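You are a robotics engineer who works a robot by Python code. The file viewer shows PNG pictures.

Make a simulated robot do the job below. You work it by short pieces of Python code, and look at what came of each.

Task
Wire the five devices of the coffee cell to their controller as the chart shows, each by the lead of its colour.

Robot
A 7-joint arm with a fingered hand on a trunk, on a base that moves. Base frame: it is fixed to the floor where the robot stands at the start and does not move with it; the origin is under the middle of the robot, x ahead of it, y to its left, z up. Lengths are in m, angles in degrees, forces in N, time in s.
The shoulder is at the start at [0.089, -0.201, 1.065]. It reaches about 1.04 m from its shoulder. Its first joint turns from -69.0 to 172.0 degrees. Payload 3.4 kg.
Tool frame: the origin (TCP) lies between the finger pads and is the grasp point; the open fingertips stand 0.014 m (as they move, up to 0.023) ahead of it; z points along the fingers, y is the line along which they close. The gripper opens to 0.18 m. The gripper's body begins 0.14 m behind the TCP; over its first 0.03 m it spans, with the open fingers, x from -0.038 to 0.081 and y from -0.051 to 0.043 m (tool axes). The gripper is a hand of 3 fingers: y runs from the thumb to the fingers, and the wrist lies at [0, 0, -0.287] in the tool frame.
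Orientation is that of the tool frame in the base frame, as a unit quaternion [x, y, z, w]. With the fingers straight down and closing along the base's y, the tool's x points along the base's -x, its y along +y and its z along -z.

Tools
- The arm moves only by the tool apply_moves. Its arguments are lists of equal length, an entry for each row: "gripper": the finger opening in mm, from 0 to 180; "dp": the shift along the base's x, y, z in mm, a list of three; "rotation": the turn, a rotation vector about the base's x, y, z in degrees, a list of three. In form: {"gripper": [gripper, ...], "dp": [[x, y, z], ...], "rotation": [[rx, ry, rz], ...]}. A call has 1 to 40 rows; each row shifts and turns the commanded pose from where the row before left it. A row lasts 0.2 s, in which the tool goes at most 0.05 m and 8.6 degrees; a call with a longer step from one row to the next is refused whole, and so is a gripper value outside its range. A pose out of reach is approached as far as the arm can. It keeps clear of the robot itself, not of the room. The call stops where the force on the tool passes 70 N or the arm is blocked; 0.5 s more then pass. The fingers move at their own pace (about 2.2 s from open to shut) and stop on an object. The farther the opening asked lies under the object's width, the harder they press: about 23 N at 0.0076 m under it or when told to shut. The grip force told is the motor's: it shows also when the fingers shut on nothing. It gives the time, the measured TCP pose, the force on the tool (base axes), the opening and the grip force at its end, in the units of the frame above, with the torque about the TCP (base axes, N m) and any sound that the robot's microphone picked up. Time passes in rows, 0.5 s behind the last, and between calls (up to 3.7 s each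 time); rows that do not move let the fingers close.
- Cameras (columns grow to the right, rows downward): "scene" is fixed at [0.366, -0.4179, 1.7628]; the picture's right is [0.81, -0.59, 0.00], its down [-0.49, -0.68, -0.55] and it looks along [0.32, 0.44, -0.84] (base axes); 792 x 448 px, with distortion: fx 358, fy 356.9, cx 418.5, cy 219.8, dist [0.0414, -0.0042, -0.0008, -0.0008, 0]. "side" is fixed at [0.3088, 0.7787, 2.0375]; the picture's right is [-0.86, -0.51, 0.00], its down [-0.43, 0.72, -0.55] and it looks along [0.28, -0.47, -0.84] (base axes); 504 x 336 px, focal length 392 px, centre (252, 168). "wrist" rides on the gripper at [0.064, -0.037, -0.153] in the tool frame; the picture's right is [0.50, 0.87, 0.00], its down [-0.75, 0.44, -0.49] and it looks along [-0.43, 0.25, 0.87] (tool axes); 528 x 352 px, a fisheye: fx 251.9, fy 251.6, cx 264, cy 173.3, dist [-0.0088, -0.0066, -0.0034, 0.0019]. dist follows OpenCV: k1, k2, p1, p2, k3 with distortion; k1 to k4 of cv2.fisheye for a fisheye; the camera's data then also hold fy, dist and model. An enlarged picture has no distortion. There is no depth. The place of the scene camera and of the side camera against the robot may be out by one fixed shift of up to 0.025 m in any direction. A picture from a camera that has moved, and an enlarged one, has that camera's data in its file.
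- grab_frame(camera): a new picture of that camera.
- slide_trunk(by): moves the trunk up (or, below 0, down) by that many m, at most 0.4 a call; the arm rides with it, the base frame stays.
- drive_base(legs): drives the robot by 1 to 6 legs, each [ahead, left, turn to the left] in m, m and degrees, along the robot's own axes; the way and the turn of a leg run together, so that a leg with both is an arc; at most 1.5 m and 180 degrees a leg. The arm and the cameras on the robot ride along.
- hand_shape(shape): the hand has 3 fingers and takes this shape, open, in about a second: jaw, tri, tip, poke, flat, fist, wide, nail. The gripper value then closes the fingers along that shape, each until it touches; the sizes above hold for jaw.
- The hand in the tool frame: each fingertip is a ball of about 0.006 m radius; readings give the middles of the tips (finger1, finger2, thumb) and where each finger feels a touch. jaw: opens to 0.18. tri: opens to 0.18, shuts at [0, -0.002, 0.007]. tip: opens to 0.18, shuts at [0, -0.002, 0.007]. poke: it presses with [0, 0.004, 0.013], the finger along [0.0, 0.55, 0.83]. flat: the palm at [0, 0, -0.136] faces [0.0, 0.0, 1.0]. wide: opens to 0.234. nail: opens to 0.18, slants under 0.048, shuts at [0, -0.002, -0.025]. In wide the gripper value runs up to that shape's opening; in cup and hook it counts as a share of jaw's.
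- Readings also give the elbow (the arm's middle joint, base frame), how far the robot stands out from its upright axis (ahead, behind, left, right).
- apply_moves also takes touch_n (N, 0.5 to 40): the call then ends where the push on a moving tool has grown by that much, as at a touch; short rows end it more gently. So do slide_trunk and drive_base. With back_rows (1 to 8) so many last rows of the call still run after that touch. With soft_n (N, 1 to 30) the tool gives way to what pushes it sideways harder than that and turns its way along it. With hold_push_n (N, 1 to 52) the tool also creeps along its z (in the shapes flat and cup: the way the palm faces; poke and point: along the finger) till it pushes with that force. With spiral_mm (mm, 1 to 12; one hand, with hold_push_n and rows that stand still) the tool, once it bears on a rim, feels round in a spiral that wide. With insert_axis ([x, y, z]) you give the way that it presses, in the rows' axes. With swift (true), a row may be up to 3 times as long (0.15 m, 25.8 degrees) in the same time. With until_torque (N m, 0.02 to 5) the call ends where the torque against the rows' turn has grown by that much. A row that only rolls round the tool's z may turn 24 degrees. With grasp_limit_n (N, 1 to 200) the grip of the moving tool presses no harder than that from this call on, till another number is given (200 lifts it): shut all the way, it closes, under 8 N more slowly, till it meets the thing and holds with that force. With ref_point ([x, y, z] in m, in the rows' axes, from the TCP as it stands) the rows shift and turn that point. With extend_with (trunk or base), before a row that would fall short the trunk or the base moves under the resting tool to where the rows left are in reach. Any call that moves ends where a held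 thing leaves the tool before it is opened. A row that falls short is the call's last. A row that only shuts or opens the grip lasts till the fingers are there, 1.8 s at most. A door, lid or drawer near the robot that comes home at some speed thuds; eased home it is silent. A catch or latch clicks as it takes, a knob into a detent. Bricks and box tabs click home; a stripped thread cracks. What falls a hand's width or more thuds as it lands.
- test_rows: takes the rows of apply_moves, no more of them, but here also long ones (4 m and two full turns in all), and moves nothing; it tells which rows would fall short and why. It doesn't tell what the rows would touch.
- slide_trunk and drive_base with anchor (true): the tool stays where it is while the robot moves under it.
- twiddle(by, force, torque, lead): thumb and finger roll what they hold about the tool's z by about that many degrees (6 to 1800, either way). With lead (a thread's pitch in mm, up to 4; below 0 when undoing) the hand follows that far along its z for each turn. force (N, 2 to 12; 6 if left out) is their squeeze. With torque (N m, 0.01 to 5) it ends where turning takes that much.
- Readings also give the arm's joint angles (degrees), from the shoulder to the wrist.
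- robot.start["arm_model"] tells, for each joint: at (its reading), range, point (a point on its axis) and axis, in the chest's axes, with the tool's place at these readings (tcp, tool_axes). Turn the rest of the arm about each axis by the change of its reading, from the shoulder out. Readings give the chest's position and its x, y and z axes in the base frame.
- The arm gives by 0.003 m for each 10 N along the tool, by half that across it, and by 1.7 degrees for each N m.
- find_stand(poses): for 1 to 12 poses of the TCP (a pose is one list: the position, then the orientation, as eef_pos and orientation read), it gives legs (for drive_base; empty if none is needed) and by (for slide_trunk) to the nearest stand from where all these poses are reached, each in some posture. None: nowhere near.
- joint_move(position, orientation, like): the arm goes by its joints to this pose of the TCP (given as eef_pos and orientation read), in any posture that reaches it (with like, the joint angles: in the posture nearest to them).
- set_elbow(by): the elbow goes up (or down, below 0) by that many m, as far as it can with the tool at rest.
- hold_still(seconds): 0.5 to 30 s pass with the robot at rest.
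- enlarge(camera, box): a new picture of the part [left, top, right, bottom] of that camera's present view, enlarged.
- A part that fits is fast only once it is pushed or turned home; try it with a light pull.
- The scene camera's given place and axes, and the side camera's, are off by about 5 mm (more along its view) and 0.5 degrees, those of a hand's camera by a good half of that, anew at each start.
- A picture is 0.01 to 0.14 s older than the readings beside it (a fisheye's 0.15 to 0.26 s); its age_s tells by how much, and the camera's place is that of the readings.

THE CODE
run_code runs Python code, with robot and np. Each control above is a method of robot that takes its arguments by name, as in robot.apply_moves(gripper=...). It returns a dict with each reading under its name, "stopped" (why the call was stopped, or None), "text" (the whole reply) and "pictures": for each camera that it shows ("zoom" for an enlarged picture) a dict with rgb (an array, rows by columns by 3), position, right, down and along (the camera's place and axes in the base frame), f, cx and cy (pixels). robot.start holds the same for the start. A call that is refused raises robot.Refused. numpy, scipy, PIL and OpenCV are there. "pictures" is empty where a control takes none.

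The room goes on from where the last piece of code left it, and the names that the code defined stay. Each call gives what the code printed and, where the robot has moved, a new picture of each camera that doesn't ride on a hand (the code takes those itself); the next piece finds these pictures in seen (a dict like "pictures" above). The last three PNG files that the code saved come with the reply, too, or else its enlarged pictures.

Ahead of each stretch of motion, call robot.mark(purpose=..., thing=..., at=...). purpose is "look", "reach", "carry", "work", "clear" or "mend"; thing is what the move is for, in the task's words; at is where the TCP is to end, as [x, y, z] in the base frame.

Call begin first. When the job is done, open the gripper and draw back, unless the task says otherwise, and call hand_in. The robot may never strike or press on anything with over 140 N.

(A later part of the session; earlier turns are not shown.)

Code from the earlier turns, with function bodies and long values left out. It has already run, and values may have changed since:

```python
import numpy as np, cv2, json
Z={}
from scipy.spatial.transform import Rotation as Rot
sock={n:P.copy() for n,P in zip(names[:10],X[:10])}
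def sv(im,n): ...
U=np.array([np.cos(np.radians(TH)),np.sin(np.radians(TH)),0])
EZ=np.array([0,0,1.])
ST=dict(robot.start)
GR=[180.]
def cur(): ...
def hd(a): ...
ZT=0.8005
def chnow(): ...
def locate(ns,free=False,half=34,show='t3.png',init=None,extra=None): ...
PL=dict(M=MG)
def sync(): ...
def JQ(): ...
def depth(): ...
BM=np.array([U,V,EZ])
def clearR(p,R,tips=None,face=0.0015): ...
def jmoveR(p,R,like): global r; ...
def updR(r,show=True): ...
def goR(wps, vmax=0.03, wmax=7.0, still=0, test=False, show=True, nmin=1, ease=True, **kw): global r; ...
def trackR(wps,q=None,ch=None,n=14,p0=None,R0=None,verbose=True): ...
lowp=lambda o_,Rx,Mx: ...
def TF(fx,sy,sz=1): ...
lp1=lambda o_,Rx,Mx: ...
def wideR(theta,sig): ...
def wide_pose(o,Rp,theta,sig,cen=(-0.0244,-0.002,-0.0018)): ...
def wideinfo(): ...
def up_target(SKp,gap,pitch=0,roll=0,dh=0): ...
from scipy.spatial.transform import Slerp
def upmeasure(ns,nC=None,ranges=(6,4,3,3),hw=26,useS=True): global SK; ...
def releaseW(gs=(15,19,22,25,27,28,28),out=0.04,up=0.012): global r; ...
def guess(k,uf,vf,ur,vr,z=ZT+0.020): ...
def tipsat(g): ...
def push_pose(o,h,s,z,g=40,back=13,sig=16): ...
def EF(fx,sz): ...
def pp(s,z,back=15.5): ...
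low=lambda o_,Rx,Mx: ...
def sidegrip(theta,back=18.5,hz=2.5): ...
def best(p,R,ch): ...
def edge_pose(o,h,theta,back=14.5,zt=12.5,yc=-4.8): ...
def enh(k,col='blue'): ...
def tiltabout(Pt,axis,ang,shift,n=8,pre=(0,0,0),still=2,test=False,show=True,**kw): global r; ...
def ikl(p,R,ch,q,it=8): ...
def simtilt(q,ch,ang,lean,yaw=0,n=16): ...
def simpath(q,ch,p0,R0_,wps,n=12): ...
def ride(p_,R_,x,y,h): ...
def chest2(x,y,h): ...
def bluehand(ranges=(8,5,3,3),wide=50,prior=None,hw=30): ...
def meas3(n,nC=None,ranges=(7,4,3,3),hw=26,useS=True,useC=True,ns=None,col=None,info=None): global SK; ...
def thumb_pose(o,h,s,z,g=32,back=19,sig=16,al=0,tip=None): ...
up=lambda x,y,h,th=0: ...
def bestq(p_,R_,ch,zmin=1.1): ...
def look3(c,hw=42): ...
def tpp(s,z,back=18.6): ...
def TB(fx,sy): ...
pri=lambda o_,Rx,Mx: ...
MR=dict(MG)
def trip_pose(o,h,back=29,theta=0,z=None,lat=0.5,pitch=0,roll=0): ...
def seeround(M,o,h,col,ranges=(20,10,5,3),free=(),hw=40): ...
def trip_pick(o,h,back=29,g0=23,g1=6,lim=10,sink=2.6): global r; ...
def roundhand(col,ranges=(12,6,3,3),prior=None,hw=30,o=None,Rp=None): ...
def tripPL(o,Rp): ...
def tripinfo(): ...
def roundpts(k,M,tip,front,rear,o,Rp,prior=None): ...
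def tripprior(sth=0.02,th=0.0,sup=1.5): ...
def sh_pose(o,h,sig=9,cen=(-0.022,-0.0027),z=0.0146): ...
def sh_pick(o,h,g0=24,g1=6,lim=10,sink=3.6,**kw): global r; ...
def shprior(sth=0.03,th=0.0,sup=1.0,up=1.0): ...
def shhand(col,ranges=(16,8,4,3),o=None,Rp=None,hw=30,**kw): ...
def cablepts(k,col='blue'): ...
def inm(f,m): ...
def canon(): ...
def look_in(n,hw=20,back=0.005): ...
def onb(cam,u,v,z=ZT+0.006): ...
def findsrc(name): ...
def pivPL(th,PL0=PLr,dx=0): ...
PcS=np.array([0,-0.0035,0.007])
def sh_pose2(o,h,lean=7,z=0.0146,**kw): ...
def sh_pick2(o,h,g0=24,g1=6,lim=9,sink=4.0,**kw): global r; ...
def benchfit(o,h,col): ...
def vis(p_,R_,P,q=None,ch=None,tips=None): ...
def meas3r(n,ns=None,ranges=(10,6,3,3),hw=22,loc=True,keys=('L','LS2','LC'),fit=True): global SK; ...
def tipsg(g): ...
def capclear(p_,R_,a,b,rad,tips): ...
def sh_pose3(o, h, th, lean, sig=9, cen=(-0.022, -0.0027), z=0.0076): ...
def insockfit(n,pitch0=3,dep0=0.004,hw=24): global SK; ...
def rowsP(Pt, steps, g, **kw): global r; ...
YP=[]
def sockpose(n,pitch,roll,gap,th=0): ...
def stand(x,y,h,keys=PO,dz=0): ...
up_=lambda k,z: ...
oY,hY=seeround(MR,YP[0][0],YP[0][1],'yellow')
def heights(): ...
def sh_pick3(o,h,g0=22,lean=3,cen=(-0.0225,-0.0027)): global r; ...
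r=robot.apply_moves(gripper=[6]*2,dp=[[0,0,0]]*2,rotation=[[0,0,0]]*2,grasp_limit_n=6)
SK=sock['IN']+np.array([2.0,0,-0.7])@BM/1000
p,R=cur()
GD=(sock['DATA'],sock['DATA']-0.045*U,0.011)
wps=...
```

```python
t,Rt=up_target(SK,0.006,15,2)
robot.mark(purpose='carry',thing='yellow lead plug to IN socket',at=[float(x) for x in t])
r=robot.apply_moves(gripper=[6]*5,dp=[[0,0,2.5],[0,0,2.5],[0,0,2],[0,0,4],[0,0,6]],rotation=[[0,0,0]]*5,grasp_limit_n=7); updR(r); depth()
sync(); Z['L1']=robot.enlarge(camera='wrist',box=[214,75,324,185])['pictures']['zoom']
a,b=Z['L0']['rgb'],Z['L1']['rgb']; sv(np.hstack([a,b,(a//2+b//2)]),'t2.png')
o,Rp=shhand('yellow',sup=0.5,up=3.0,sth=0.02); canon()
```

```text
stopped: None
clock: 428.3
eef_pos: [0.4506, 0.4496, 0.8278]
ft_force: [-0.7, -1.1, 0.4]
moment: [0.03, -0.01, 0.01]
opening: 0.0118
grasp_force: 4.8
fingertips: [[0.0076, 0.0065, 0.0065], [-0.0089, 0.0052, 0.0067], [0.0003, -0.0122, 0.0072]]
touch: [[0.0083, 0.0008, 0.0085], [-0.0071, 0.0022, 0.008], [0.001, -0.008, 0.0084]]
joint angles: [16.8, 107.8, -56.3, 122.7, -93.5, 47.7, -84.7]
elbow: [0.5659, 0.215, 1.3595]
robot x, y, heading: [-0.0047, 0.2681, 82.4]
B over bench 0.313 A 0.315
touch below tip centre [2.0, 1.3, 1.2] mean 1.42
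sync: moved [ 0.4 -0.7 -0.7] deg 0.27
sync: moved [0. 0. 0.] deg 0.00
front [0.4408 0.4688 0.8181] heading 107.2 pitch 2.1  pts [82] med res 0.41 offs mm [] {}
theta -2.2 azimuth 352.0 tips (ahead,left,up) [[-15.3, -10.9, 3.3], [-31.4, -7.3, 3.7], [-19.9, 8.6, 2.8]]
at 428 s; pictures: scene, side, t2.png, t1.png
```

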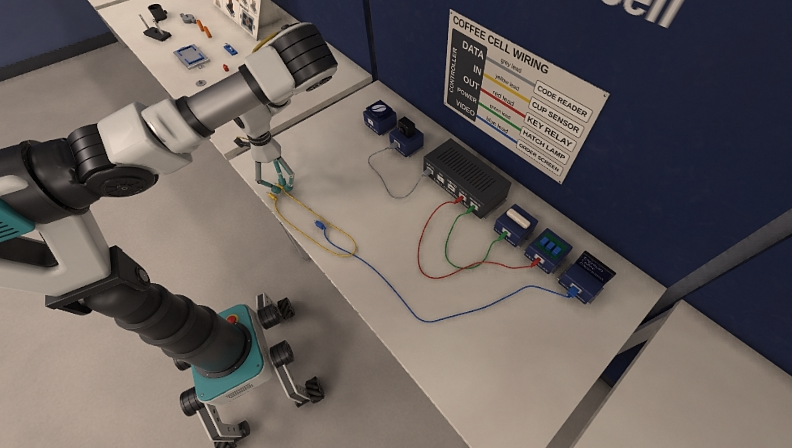

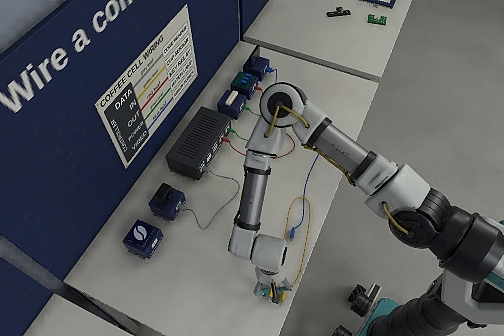

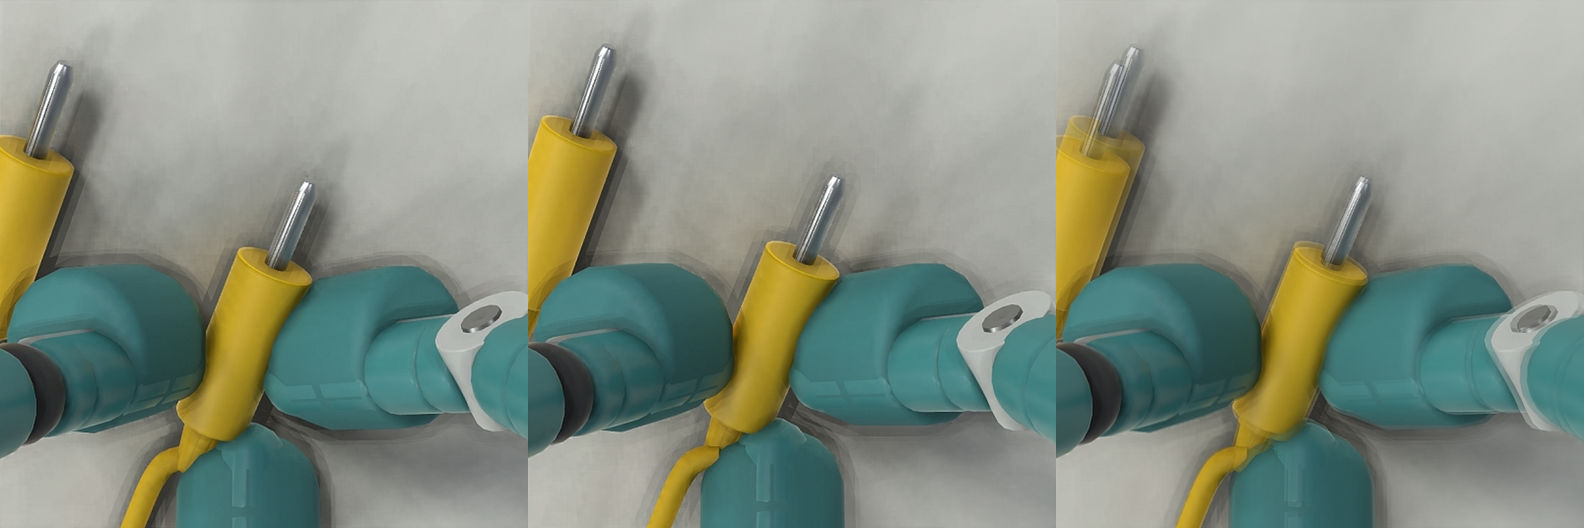

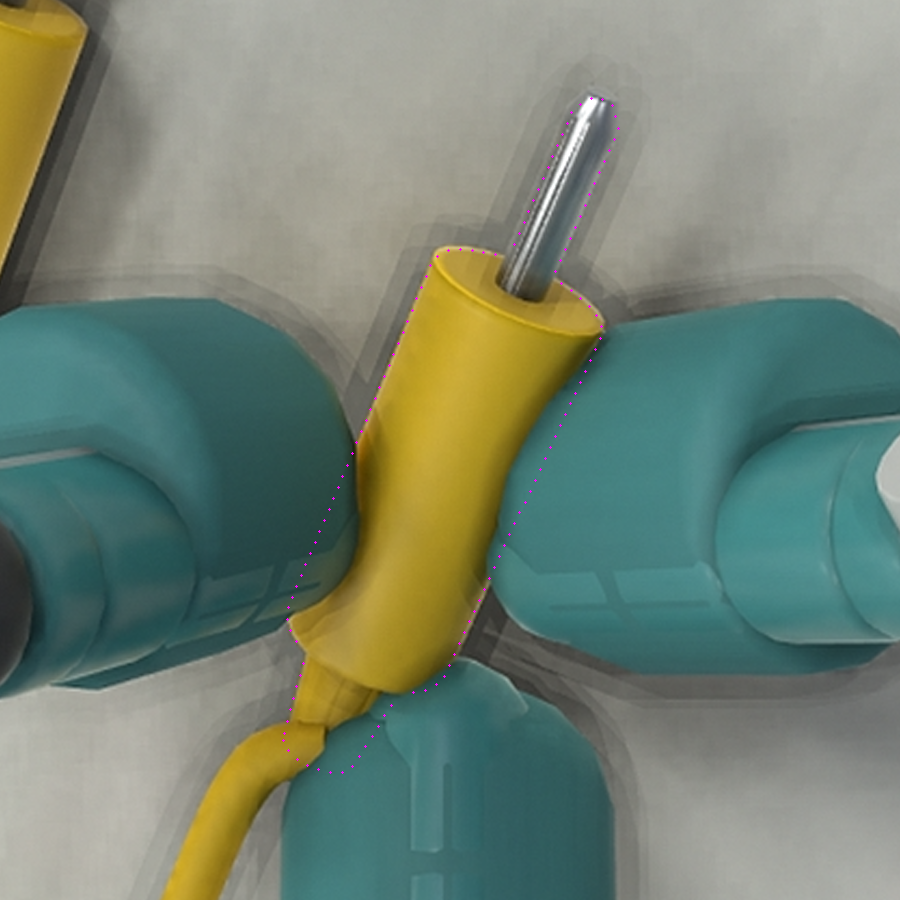

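```python
p,R=cur(); t,Rt=up_target(SK,0.006,18,2); t=t+[0,0,0.001]; sl=Slerp([0,1],Rot.concatenate([R,Rt]))
print(clearR(t,Rt),clearR(t+U*0.0085,Rt))
wps=[(np.array([0.48,0.415,0.868]),sl(0.12),None),(np.array([0.64,0.235,0.885]),sl(0.65),None),(t-0.055*U+[0,0,0.014],sl(0.98),None),(t,Rt,None)]
sp=simpath(JQ(),chnow(),p,R,[(a,b) for a,b,_ in wps]); print(sp)
if goR(wps,vmax=0.036,wmax=7.5,test=True):
    goR(wps,vmax=0.036,wmax=7.5,still=2,grasp_limit_n=3.5); depth()
    meas3r('IN',['IN','VIDEO'],ranges=(14,8,4,3,3),hw=26)
```

```text
{'CTRL': (9.5, 0), 'table': 30.5, 'palm': 160.4, 'wrist': 187.2} {'CTRL': (1.1, 0), 'table': 30.5, 'palm': 160.4, 'wrist': 187.2}
[(array([ 20., 120., -65., 125., -85.,  38., -85.]), 19, 2, np.float64(0.314), np.float64(0.0)), (array([  41.,  138., -107.,  113.,  -61.,   22.,  -89.]), 9, 4, np.float64(0.355), np.float64(0.0)), (array([  55.,  131., -120.,   87.,  -45.,   24.,  -83.]), 10, 2, np.float64(0.327), np.float64(0.0)), (array([  60.,  125., -122.,   75.,  -41.,   29.,  -84.]), 16, 1, np.float64(0.312), np.float64(0.0))]
18 every row is in reach
stopped: None
clock: 432.3
eef_pos: [0.8404, 0.1437, 0.8389]
ft_force: [0.1, -0.8, -0.5]
mean force: [0.03, 0.04, 0.21]
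moment: [-0.01, 0.01, 0.02]
opening: 0.0123
grasp_force: 3.3
fingertips: [[0.0092, 0.0057, 0.0079], [-0.0089, 0.0052, 0.0067], [-0.0002, -0.0138, 0.007]]
touch: [[0.0075, 0.0011, 0.0086], [-0.0079, 0.0011, 0.0076], [0.0009, -0.0089, 0.0081]]
joint angles: [59.8, 125.5, -121.9, 76.0, -41.9, 28.4, -84.0]
elbow: [0.4981, 0.0463, 1.3588]
robot x, y, heading: [-0.0047, 0.2681, 82.4]
B over bench 0.314 A 0.317
touch below tip centre [0.7, 0.9, 1.1] mean 0.95
sync: moved [ 0.2  0.5 -0.8] deg 0.22
locate IN shift (in,left,up) mm [ 6.08  0.65 -1.03] turn deg [-0.04  0.03 -0.16] size 30.1 21.9 med res 0.15 [56, 56]
LS2 tied [-0.25 -0.25] 59
LC tied [ 1.25 -0.5 ] 33
front [0.8642 0.1512 0.8334] heading 7.7 pitch 15.0  pts [89, 24, 39] med res 0.58 offs mm [[-0.0, 0.0], [0.0, -0.0]] {}
theta 0.7 azimuth 351.0 tips (ahead,left,up) [[-14.0, -10.5, 3.2], [-31.8, -7.2, 4.1], [-20.2, 10.2, 4.0]]
tip rel (in,left,up) [-8.2  -0.98 -2.49]
at 432 s; pictures: scene, side, t1.png, t2.png
```

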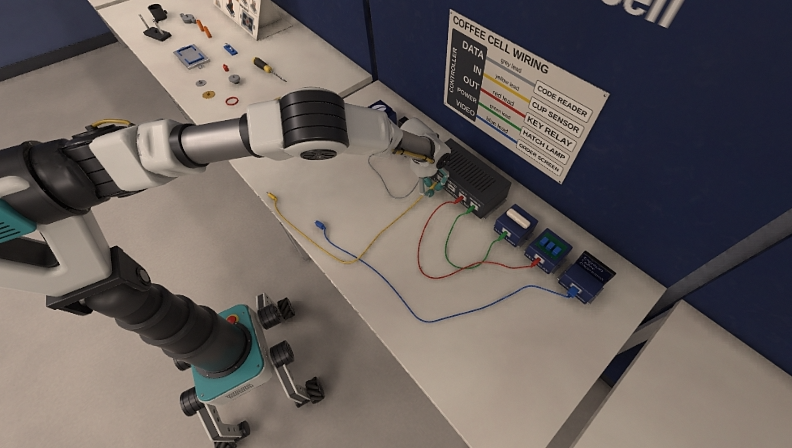

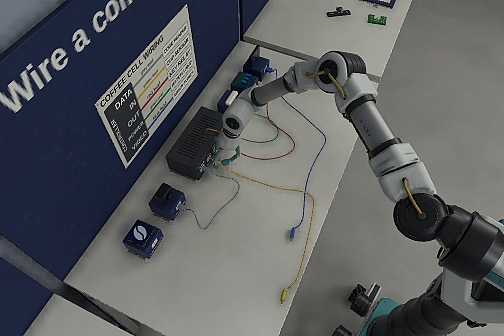

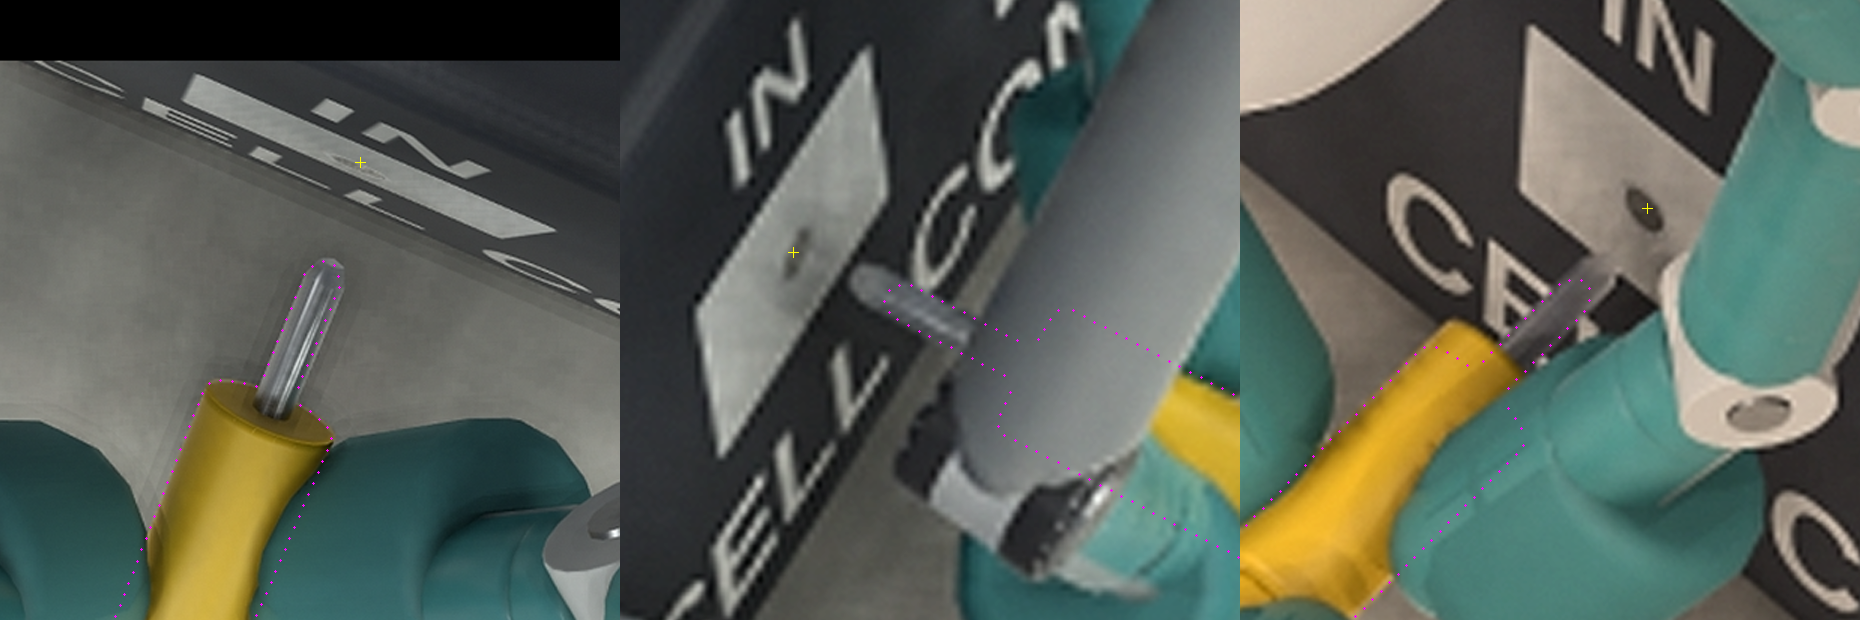

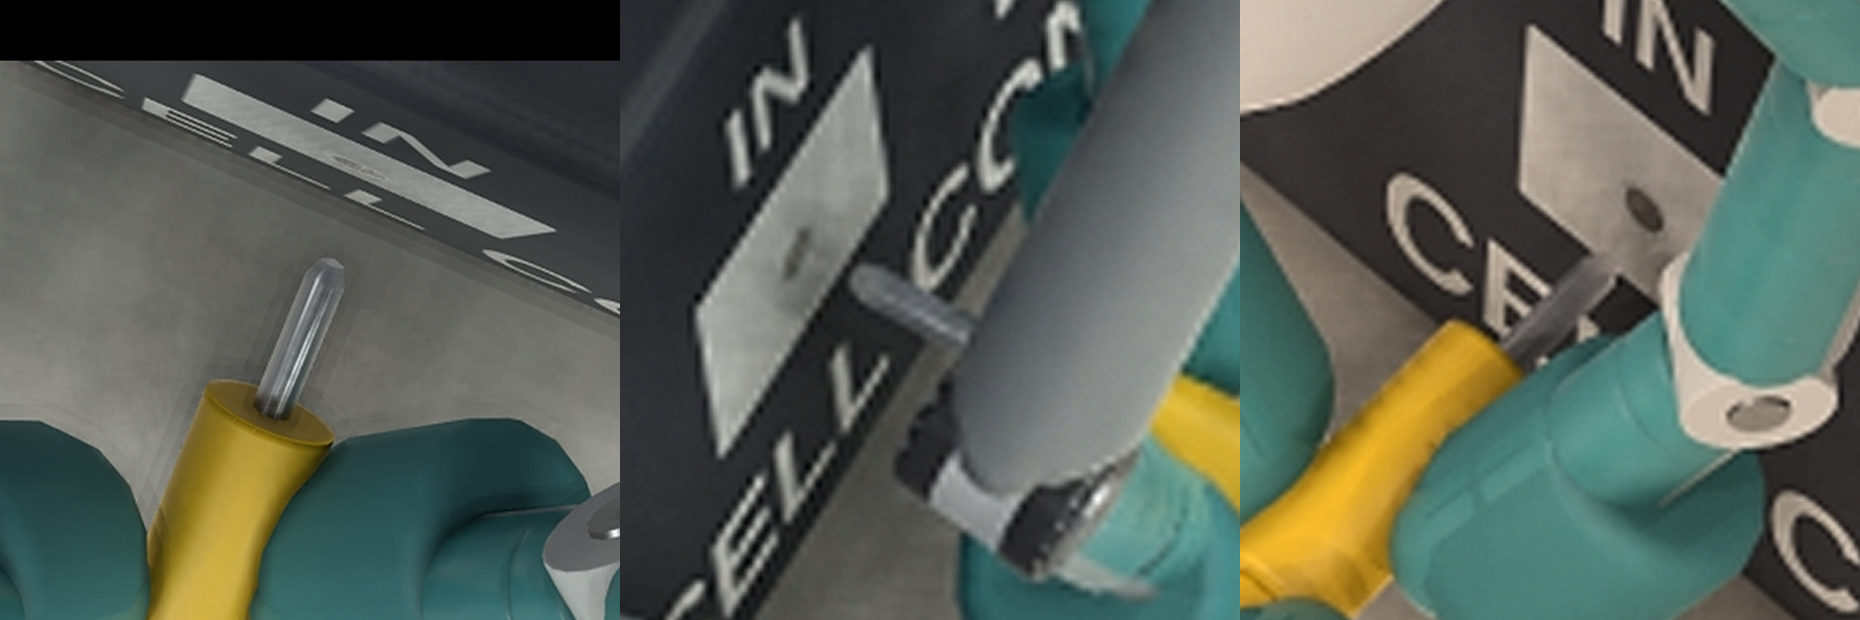

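```python
meas3r('IN',['IN','VIDEO'],ranges=(10,6,4,3,3),hw=26); print(Z['L'].get('age_s'),Z['LC'].get('age_s'))
```

```text
sync: moved [0. 0. 0.] deg 0.00
locate IN shift (in,left,up) mm [ 6.05  0.61 -1.  ] turn deg [-0.07  0.04 -0.14] size 30.12 21.9 med res 0.16 [56, 56]
LS2 tied [-0.25 -0.25] 59
LC tied [ 1.25 -0.5 ] 33
front [0.8642 0.1511 0.8335] heading 7.7 pitch 14.8  pts [93, 25, 41] med res 0.58 offs mm [[-0.0, 0.0], [0.0, -0.0]] {}
theta 0.9 azimuth 351.0 tips (ahead,left,up) [[-14.0, -10.5, 3.0], [-31.8, -7.1, 3.9], [-20.3, 10.3, 3.8]]
tip rel (in,left,up) [-8.13 -1.   -2.51]
0.257 0.111
at 432 s; pictures: t1.png, t2.png
```

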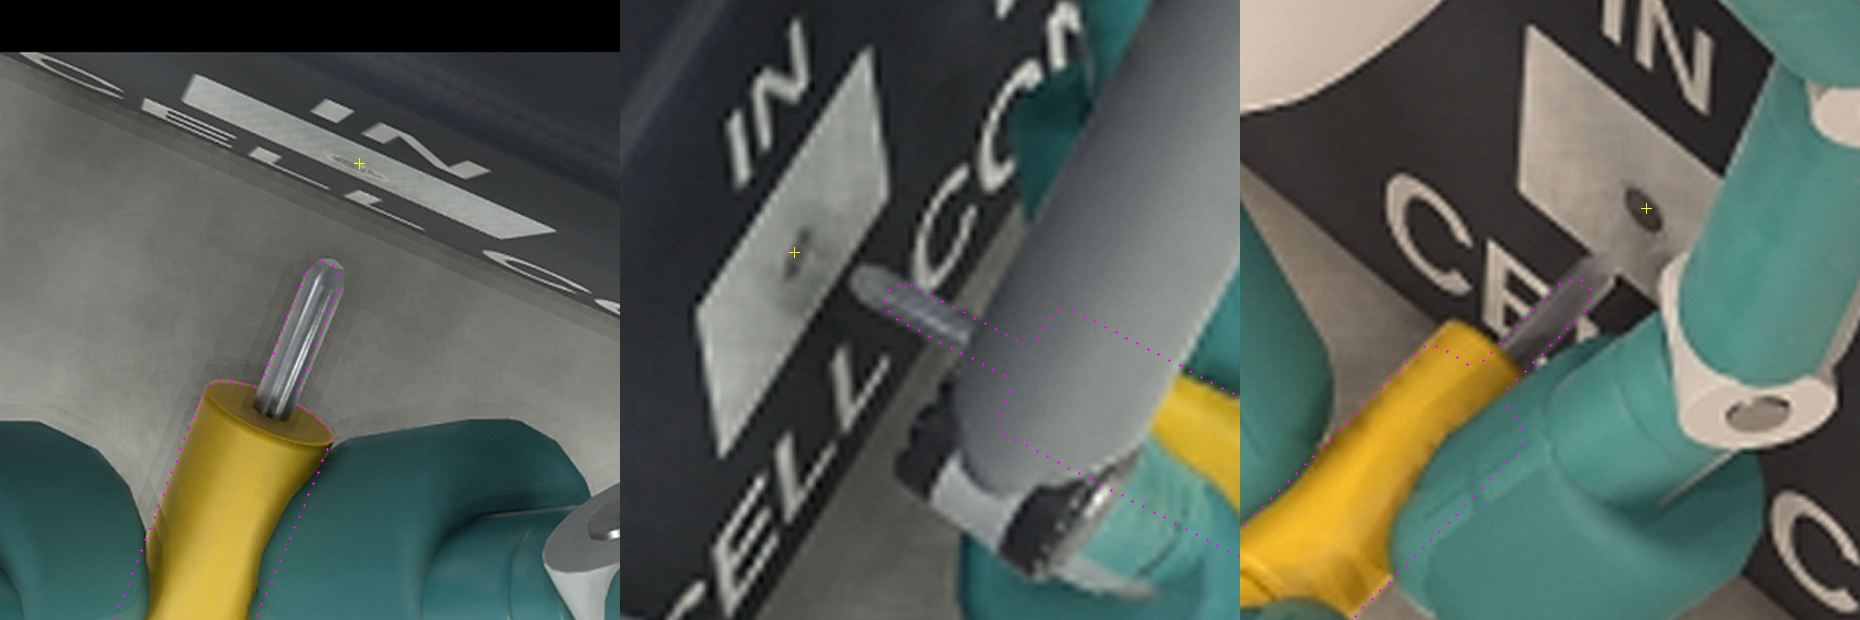

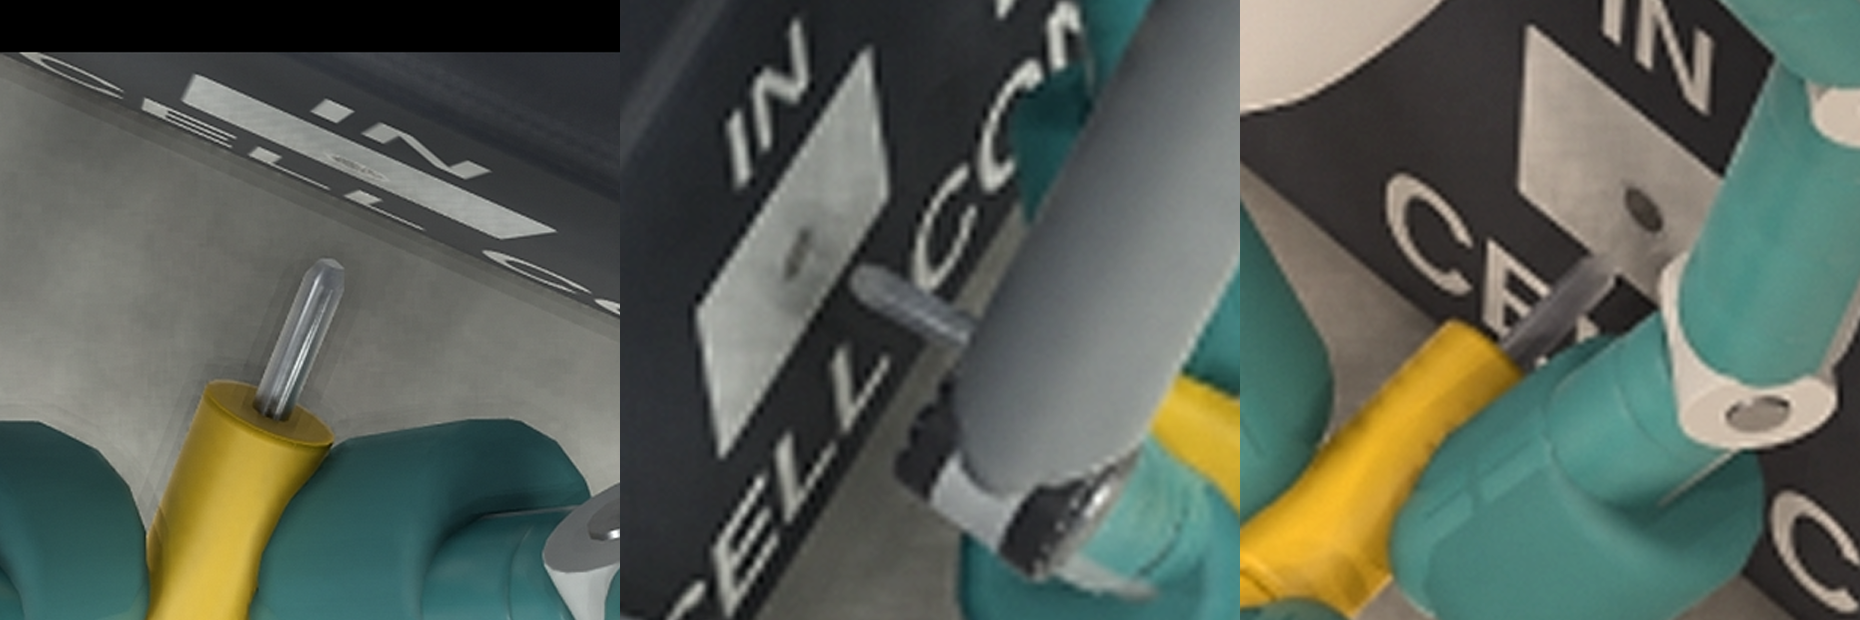

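```python
r=robot.hold_still(seconds=0.5); updR(r,False); depth(); SK=sock['IN']+np.array([2.5,0,-0.7])@BM/1000
meas3r('IN',['IN','VIDEO'],ranges=(10,6,4,3,3),hw=24); p,R=cur(); print(clearR(p,R))
```

```text
B over bench 0.314 A 0.317
touch below tip centre [0.3, 1.9, 1.3] mean 1.2
sync: moved [ 0.5 -2.5 -1.5] deg 0.25
locate IN shift (in,left,up) mm [ 2.9  -2.69 -1.54] turn deg [ 0.01  0.03 -0.03] size 30.09 21.9 med res 0.22 [56, 56]
LS2 tied [-0.25 -0.25] 59
LC tied [ 1.25 -0.5 ] 31
front [0.8641 0.1486 0.8342] heading 7.3 pitch 15.6  pts [101, 36, 47] med res 0.59 offs mm [[-0.0, 0.0], [-0.0, -0.0]] {}
theta 0.2 azimuth 351.4 tips (ahead,left,up) [[-14.2, -10.6, 2.0], [-32.0, -7.4, 3.1], [-20.6, 10.1, 2.9]]
tip rel (in,left,up) [-5.4  -0.32 -1.07]
{'CTRL': (8.0, 0), 'table': 28.7, 'palm': 158.6, 'wrist': 185.3}
at 433 s; pictures: scene, side, t1.png, t2.png
```

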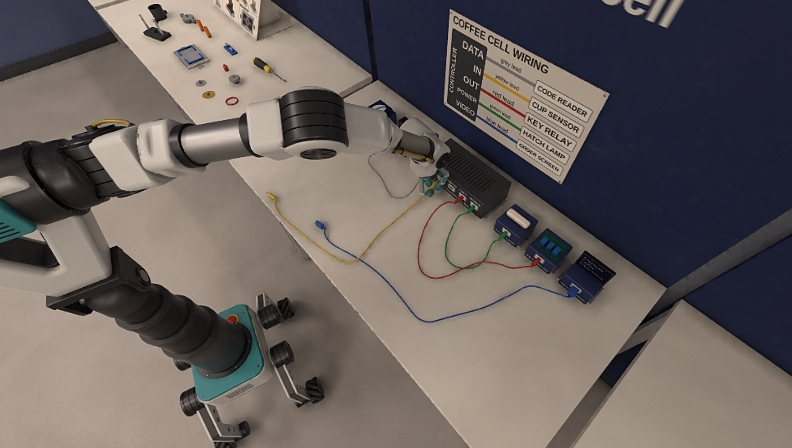

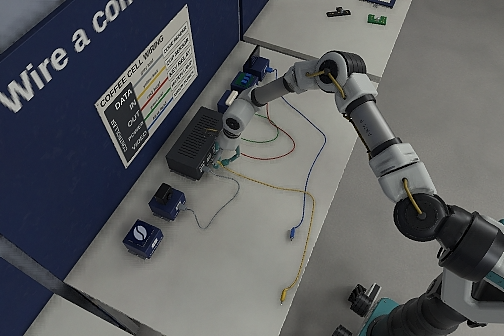

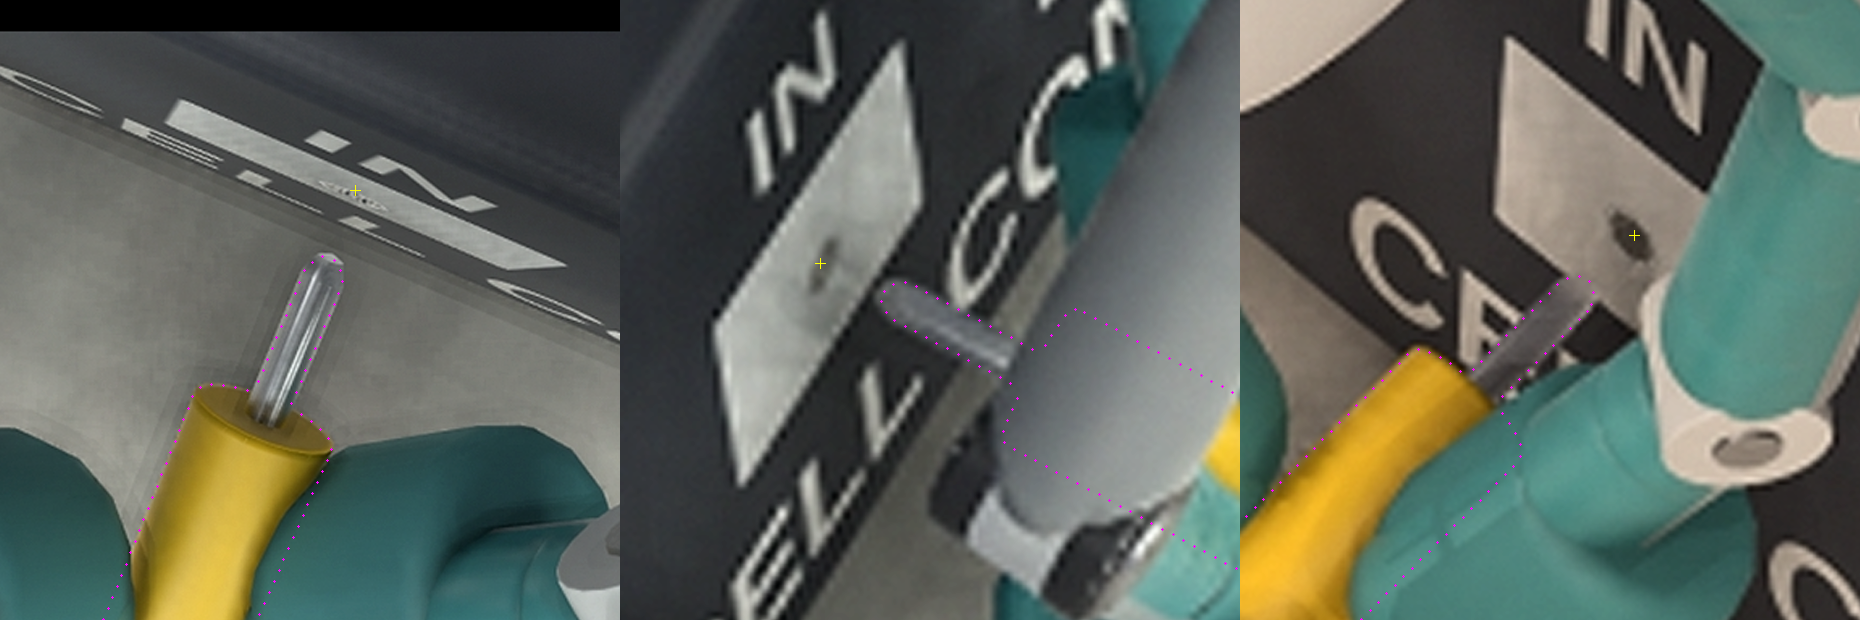

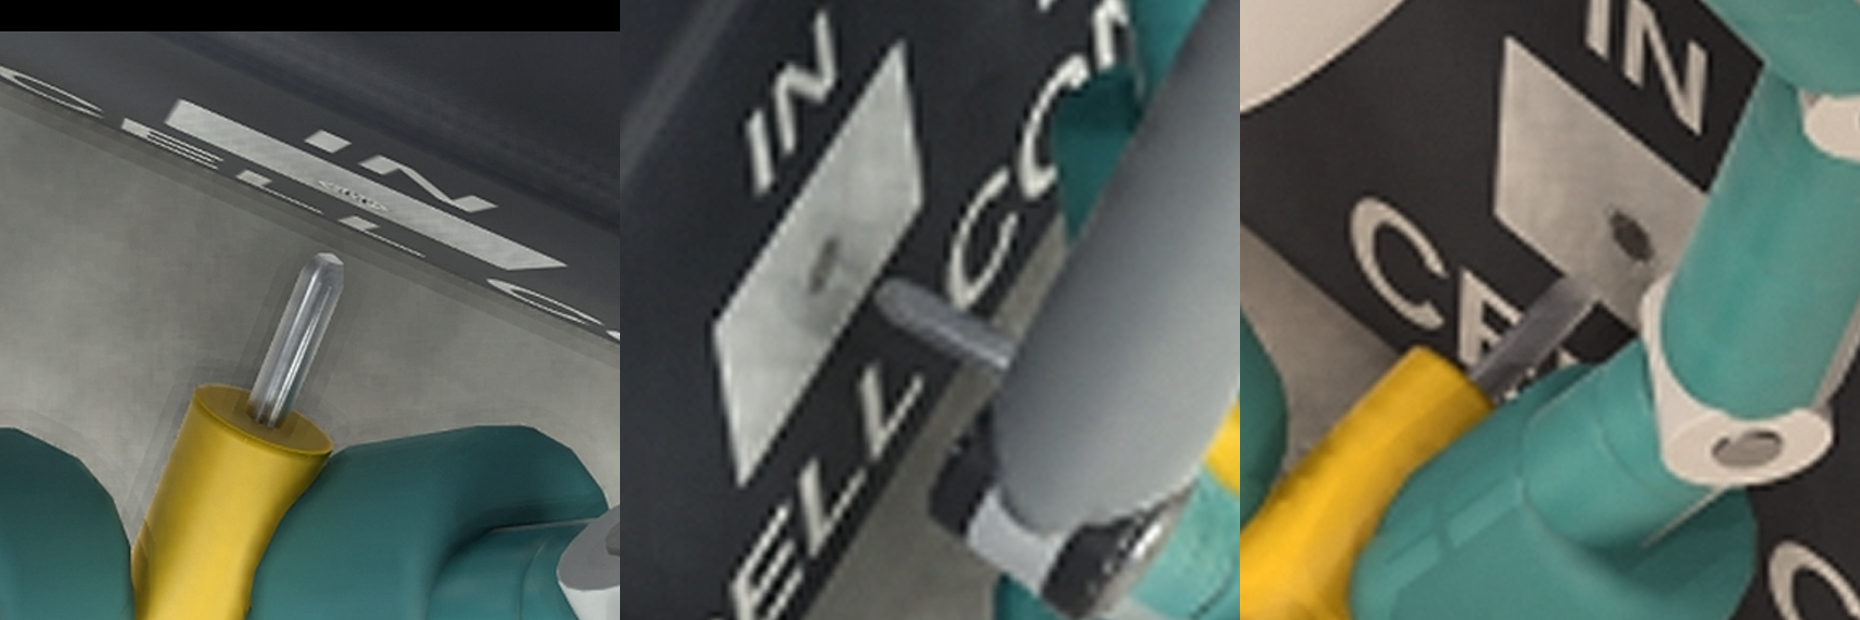

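```python
robot.mark(purpose='work',thing='yellow plug into IN socket',at=(cur()[0]+U*0.018+EZ*0.008).tolist())
rowsP(PL['tip'],[(1.2,0.2,0.7,1),(1.5,0.1,0.5,1),(1.5,0,0.05,0),(1.4,0,0.05,0),(1.4,0,0.05,0),(1.4,0,0.05,0),(0.8,0,0.05,0)],[6]*7,touch_n=3.3,grasp_limit_n=4)
meas3r('IN',loc=False,fit=False); p,R=cur(); print(clearR(p,R))
```

```text
stopped: stopped in row 7: the force on the tool changed by as much as was asked; the commanded pose now lies on the row's line, as far along as the tool got
clock: 435.1
eef_pos: [0.8471, 0.1444, 0.8398]
ft_force: [-2.0, -0.3, 0.0]
moment: [0.01, 0.02, -0.03]
opening: 0.0131
grasp_force: 3.8
fingertips: [[0.008, 0.0048, 0.0073], [-0.0088, 0.0045, 0.0062], [-0.0004, -0.0133, 0.0072]]
touch: [[0.0083, 0.0011, 0.0084], [-0.0079, 0.0026, 0.0088], [0.0011, -0.0088, 0.0076]]
joint angles: [60.3, 125.8, -122.2, 76.4, -42.3, 26.2, -84.0]
elbow: [0.4944, 0.0477, 1.3565]
robot x, y, heading: [-0.0047, 0.2681, 82.4]
B over bench 0.314 A 0.317
touch below tip centre [1.1, 2.6, 0.4] mean 1.12
F [-2.  -0.1  0. ]
sync: moved [-0.9  0.3 -0.3] deg 0.28
LS2 tied [-0.25 -0.25] 48
LC tied [ 1.25 -0.75] 32
tip rel (in,left,up) [0.54 2.09 2.19]
{'CTRL': (4.4, 0), 'table': 30.5, 'palm': 157.7, 'wrist': 185.4}
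at 435 s; pictures: scene, side, t1.png, t2.png
```

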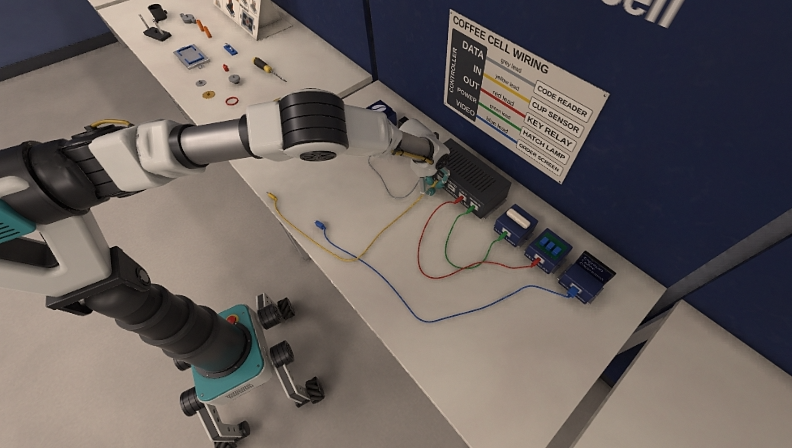

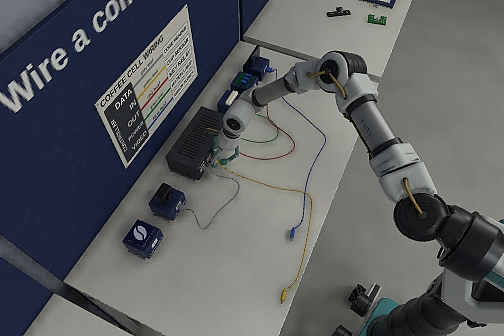

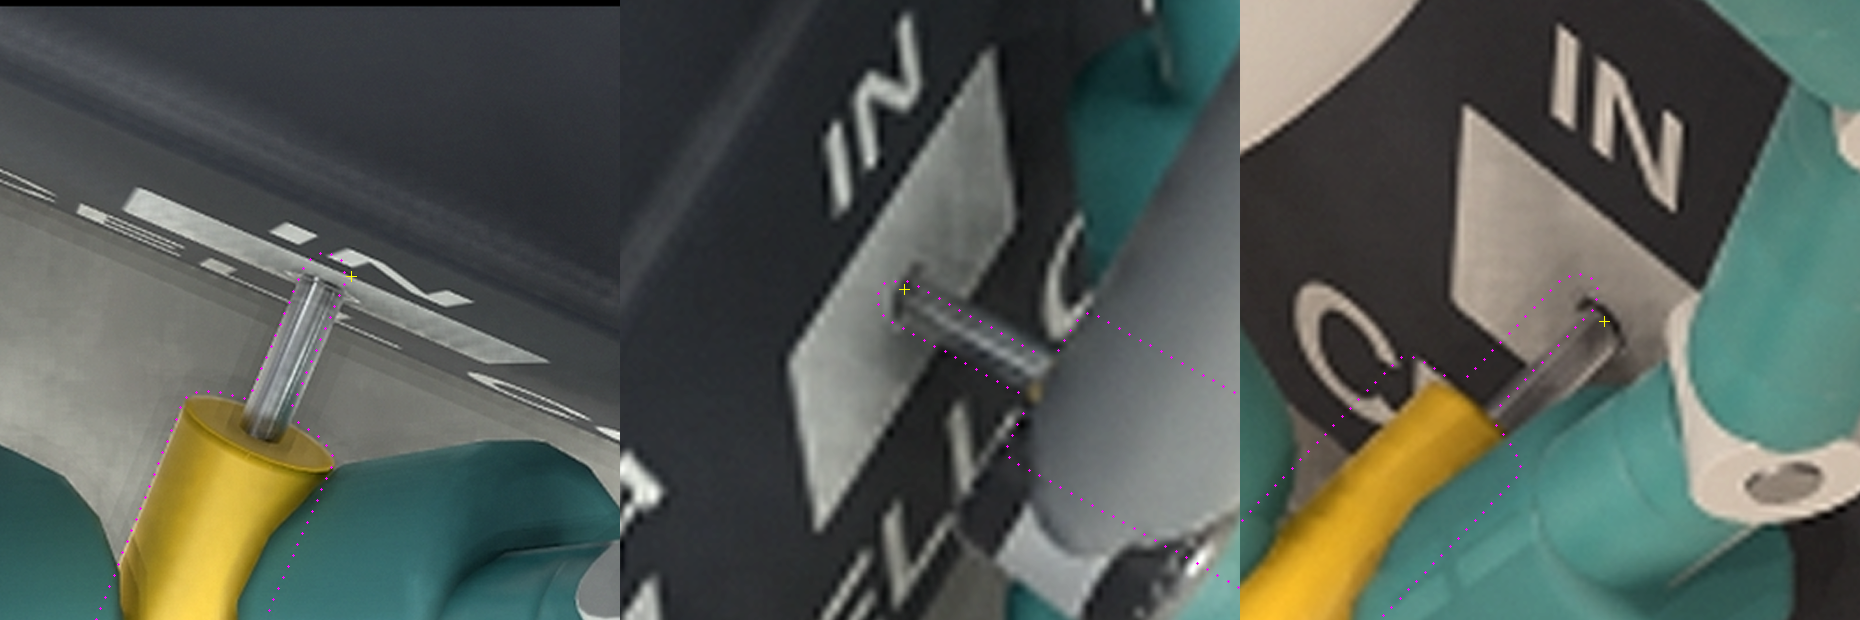

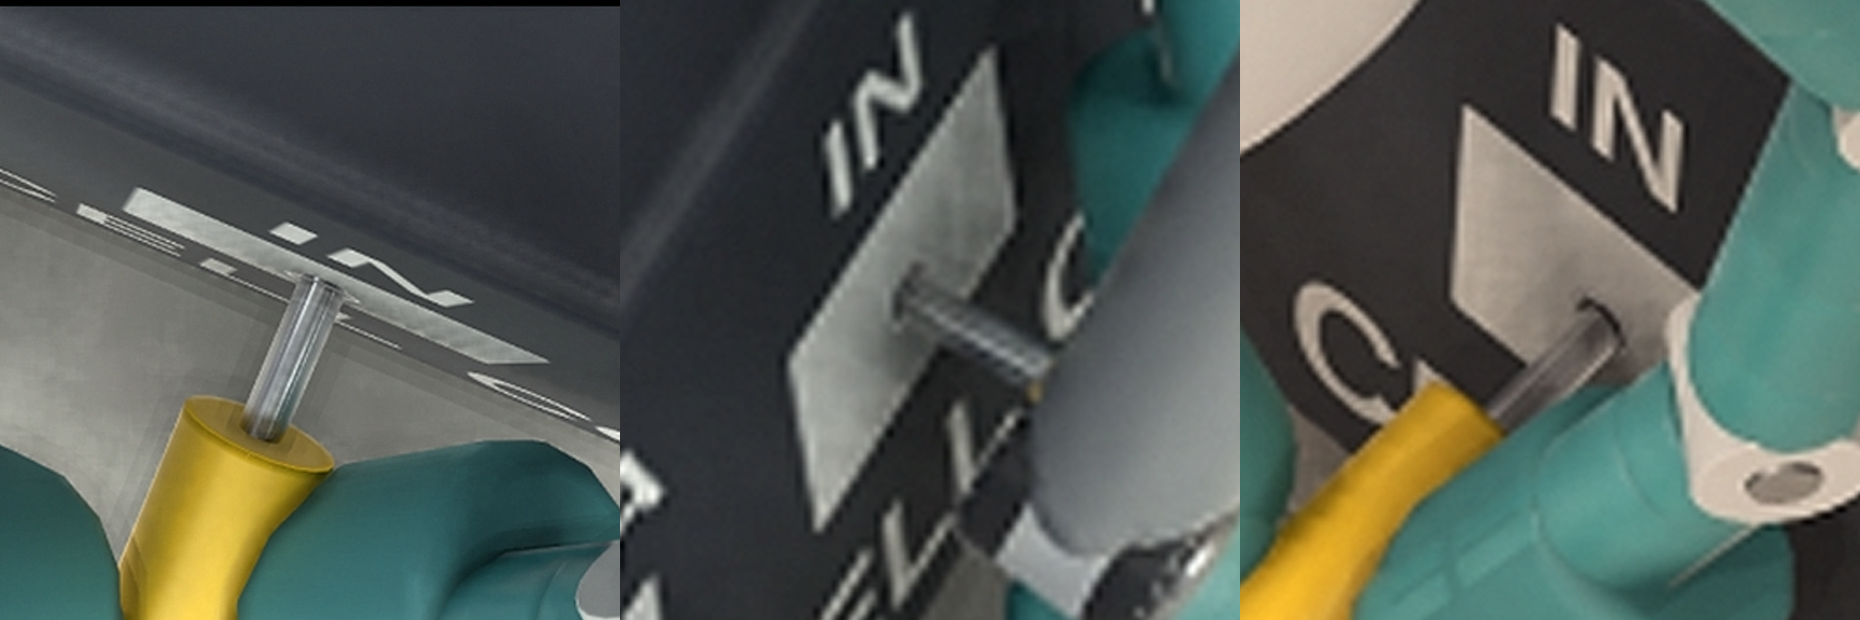

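```python
rowsP(PcS,[(0.8,0,0.9,0)]+[(0.45,0,1.35,0.4)]*5,[6]*6,touch_n=5,grasp_limit_n=4.5)
sync(); SK,RK=locate(['IN','VIDEO'],show=None,init=sock['IN']*0+np.array([2.3,-0.5,-0.8])@BM/1000); insockfit('IN',4,0.003); p,R=cur(); print(clearR(p,R))
```

```text
stopped: None
clock: 436.8
eef_pos: [0.8484, 0.1454, 0.8462]
ft_force: [-4.1, -0.2, 0.5]
moment: [-0.03, 0.03, 0.01]
opening: 0.0111
grasp_force: 4.3
fingertips: [[0.0067, 0.005, 0.007], [-0.0112, 0.0052, 0.007], [0.0005, -0.0104, 0.0072]]
touch: [[0.0079, 0.0007, 0.0125], [-0.0073, 0.0025, 0.0092], [-0.0002, -0.0087, 0.0102]]
joint angles: [59.3, 126.6, -121.4, 77.9, -43.2, 24.1, -83.1]
elbow: [0.4933, 0.0475, 1.3607]
robot x, y, heading: [-0.0047, 0.2681, 82.4]
B over bench 0.318 A 0.320
touch below tip centre [5.5, 2.2, 3.0] mean 3.42
F [-4.1  0.3  0.5]
sync: moved [-0.2  0.3  0.8] deg 0.18
locate IN shift (in,left,up) mm [ 2.69 -0.37  0.86] turn deg [ 0.14 -0.22 -0.  ] size 30.09 21.9 med res 0.18 [55, 56]
sync: moved [0. 0. 0.] deg 0.00
LS2 tied [-0.25 -0.25] 46
LC tied [ 1.25 -0.5 ] 27
front [0.8711 0.1521 0.8395] heading 5.9 pitch 9.1  pts [86, 39, 29] med res 0.39 offs mm [[-0.0, 0.0], [0.0, -0.0]] {}
theta 10.4 azimuth 353.1 tips (ahead,left,up) [[-14.8, -9.3, 5.4], [-32.3, -7.4, 2.2], [-19.0, 6.7, 4.4]]
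tip rel (in,left,up) [ 2.46 -0.2   0.36]
{'CTRL': (4.0, 0), 'table': 36.1, 'palm': 162.7, 'wrist': 190.9}
at 437 s; pictures: scene, side, t1.png
```

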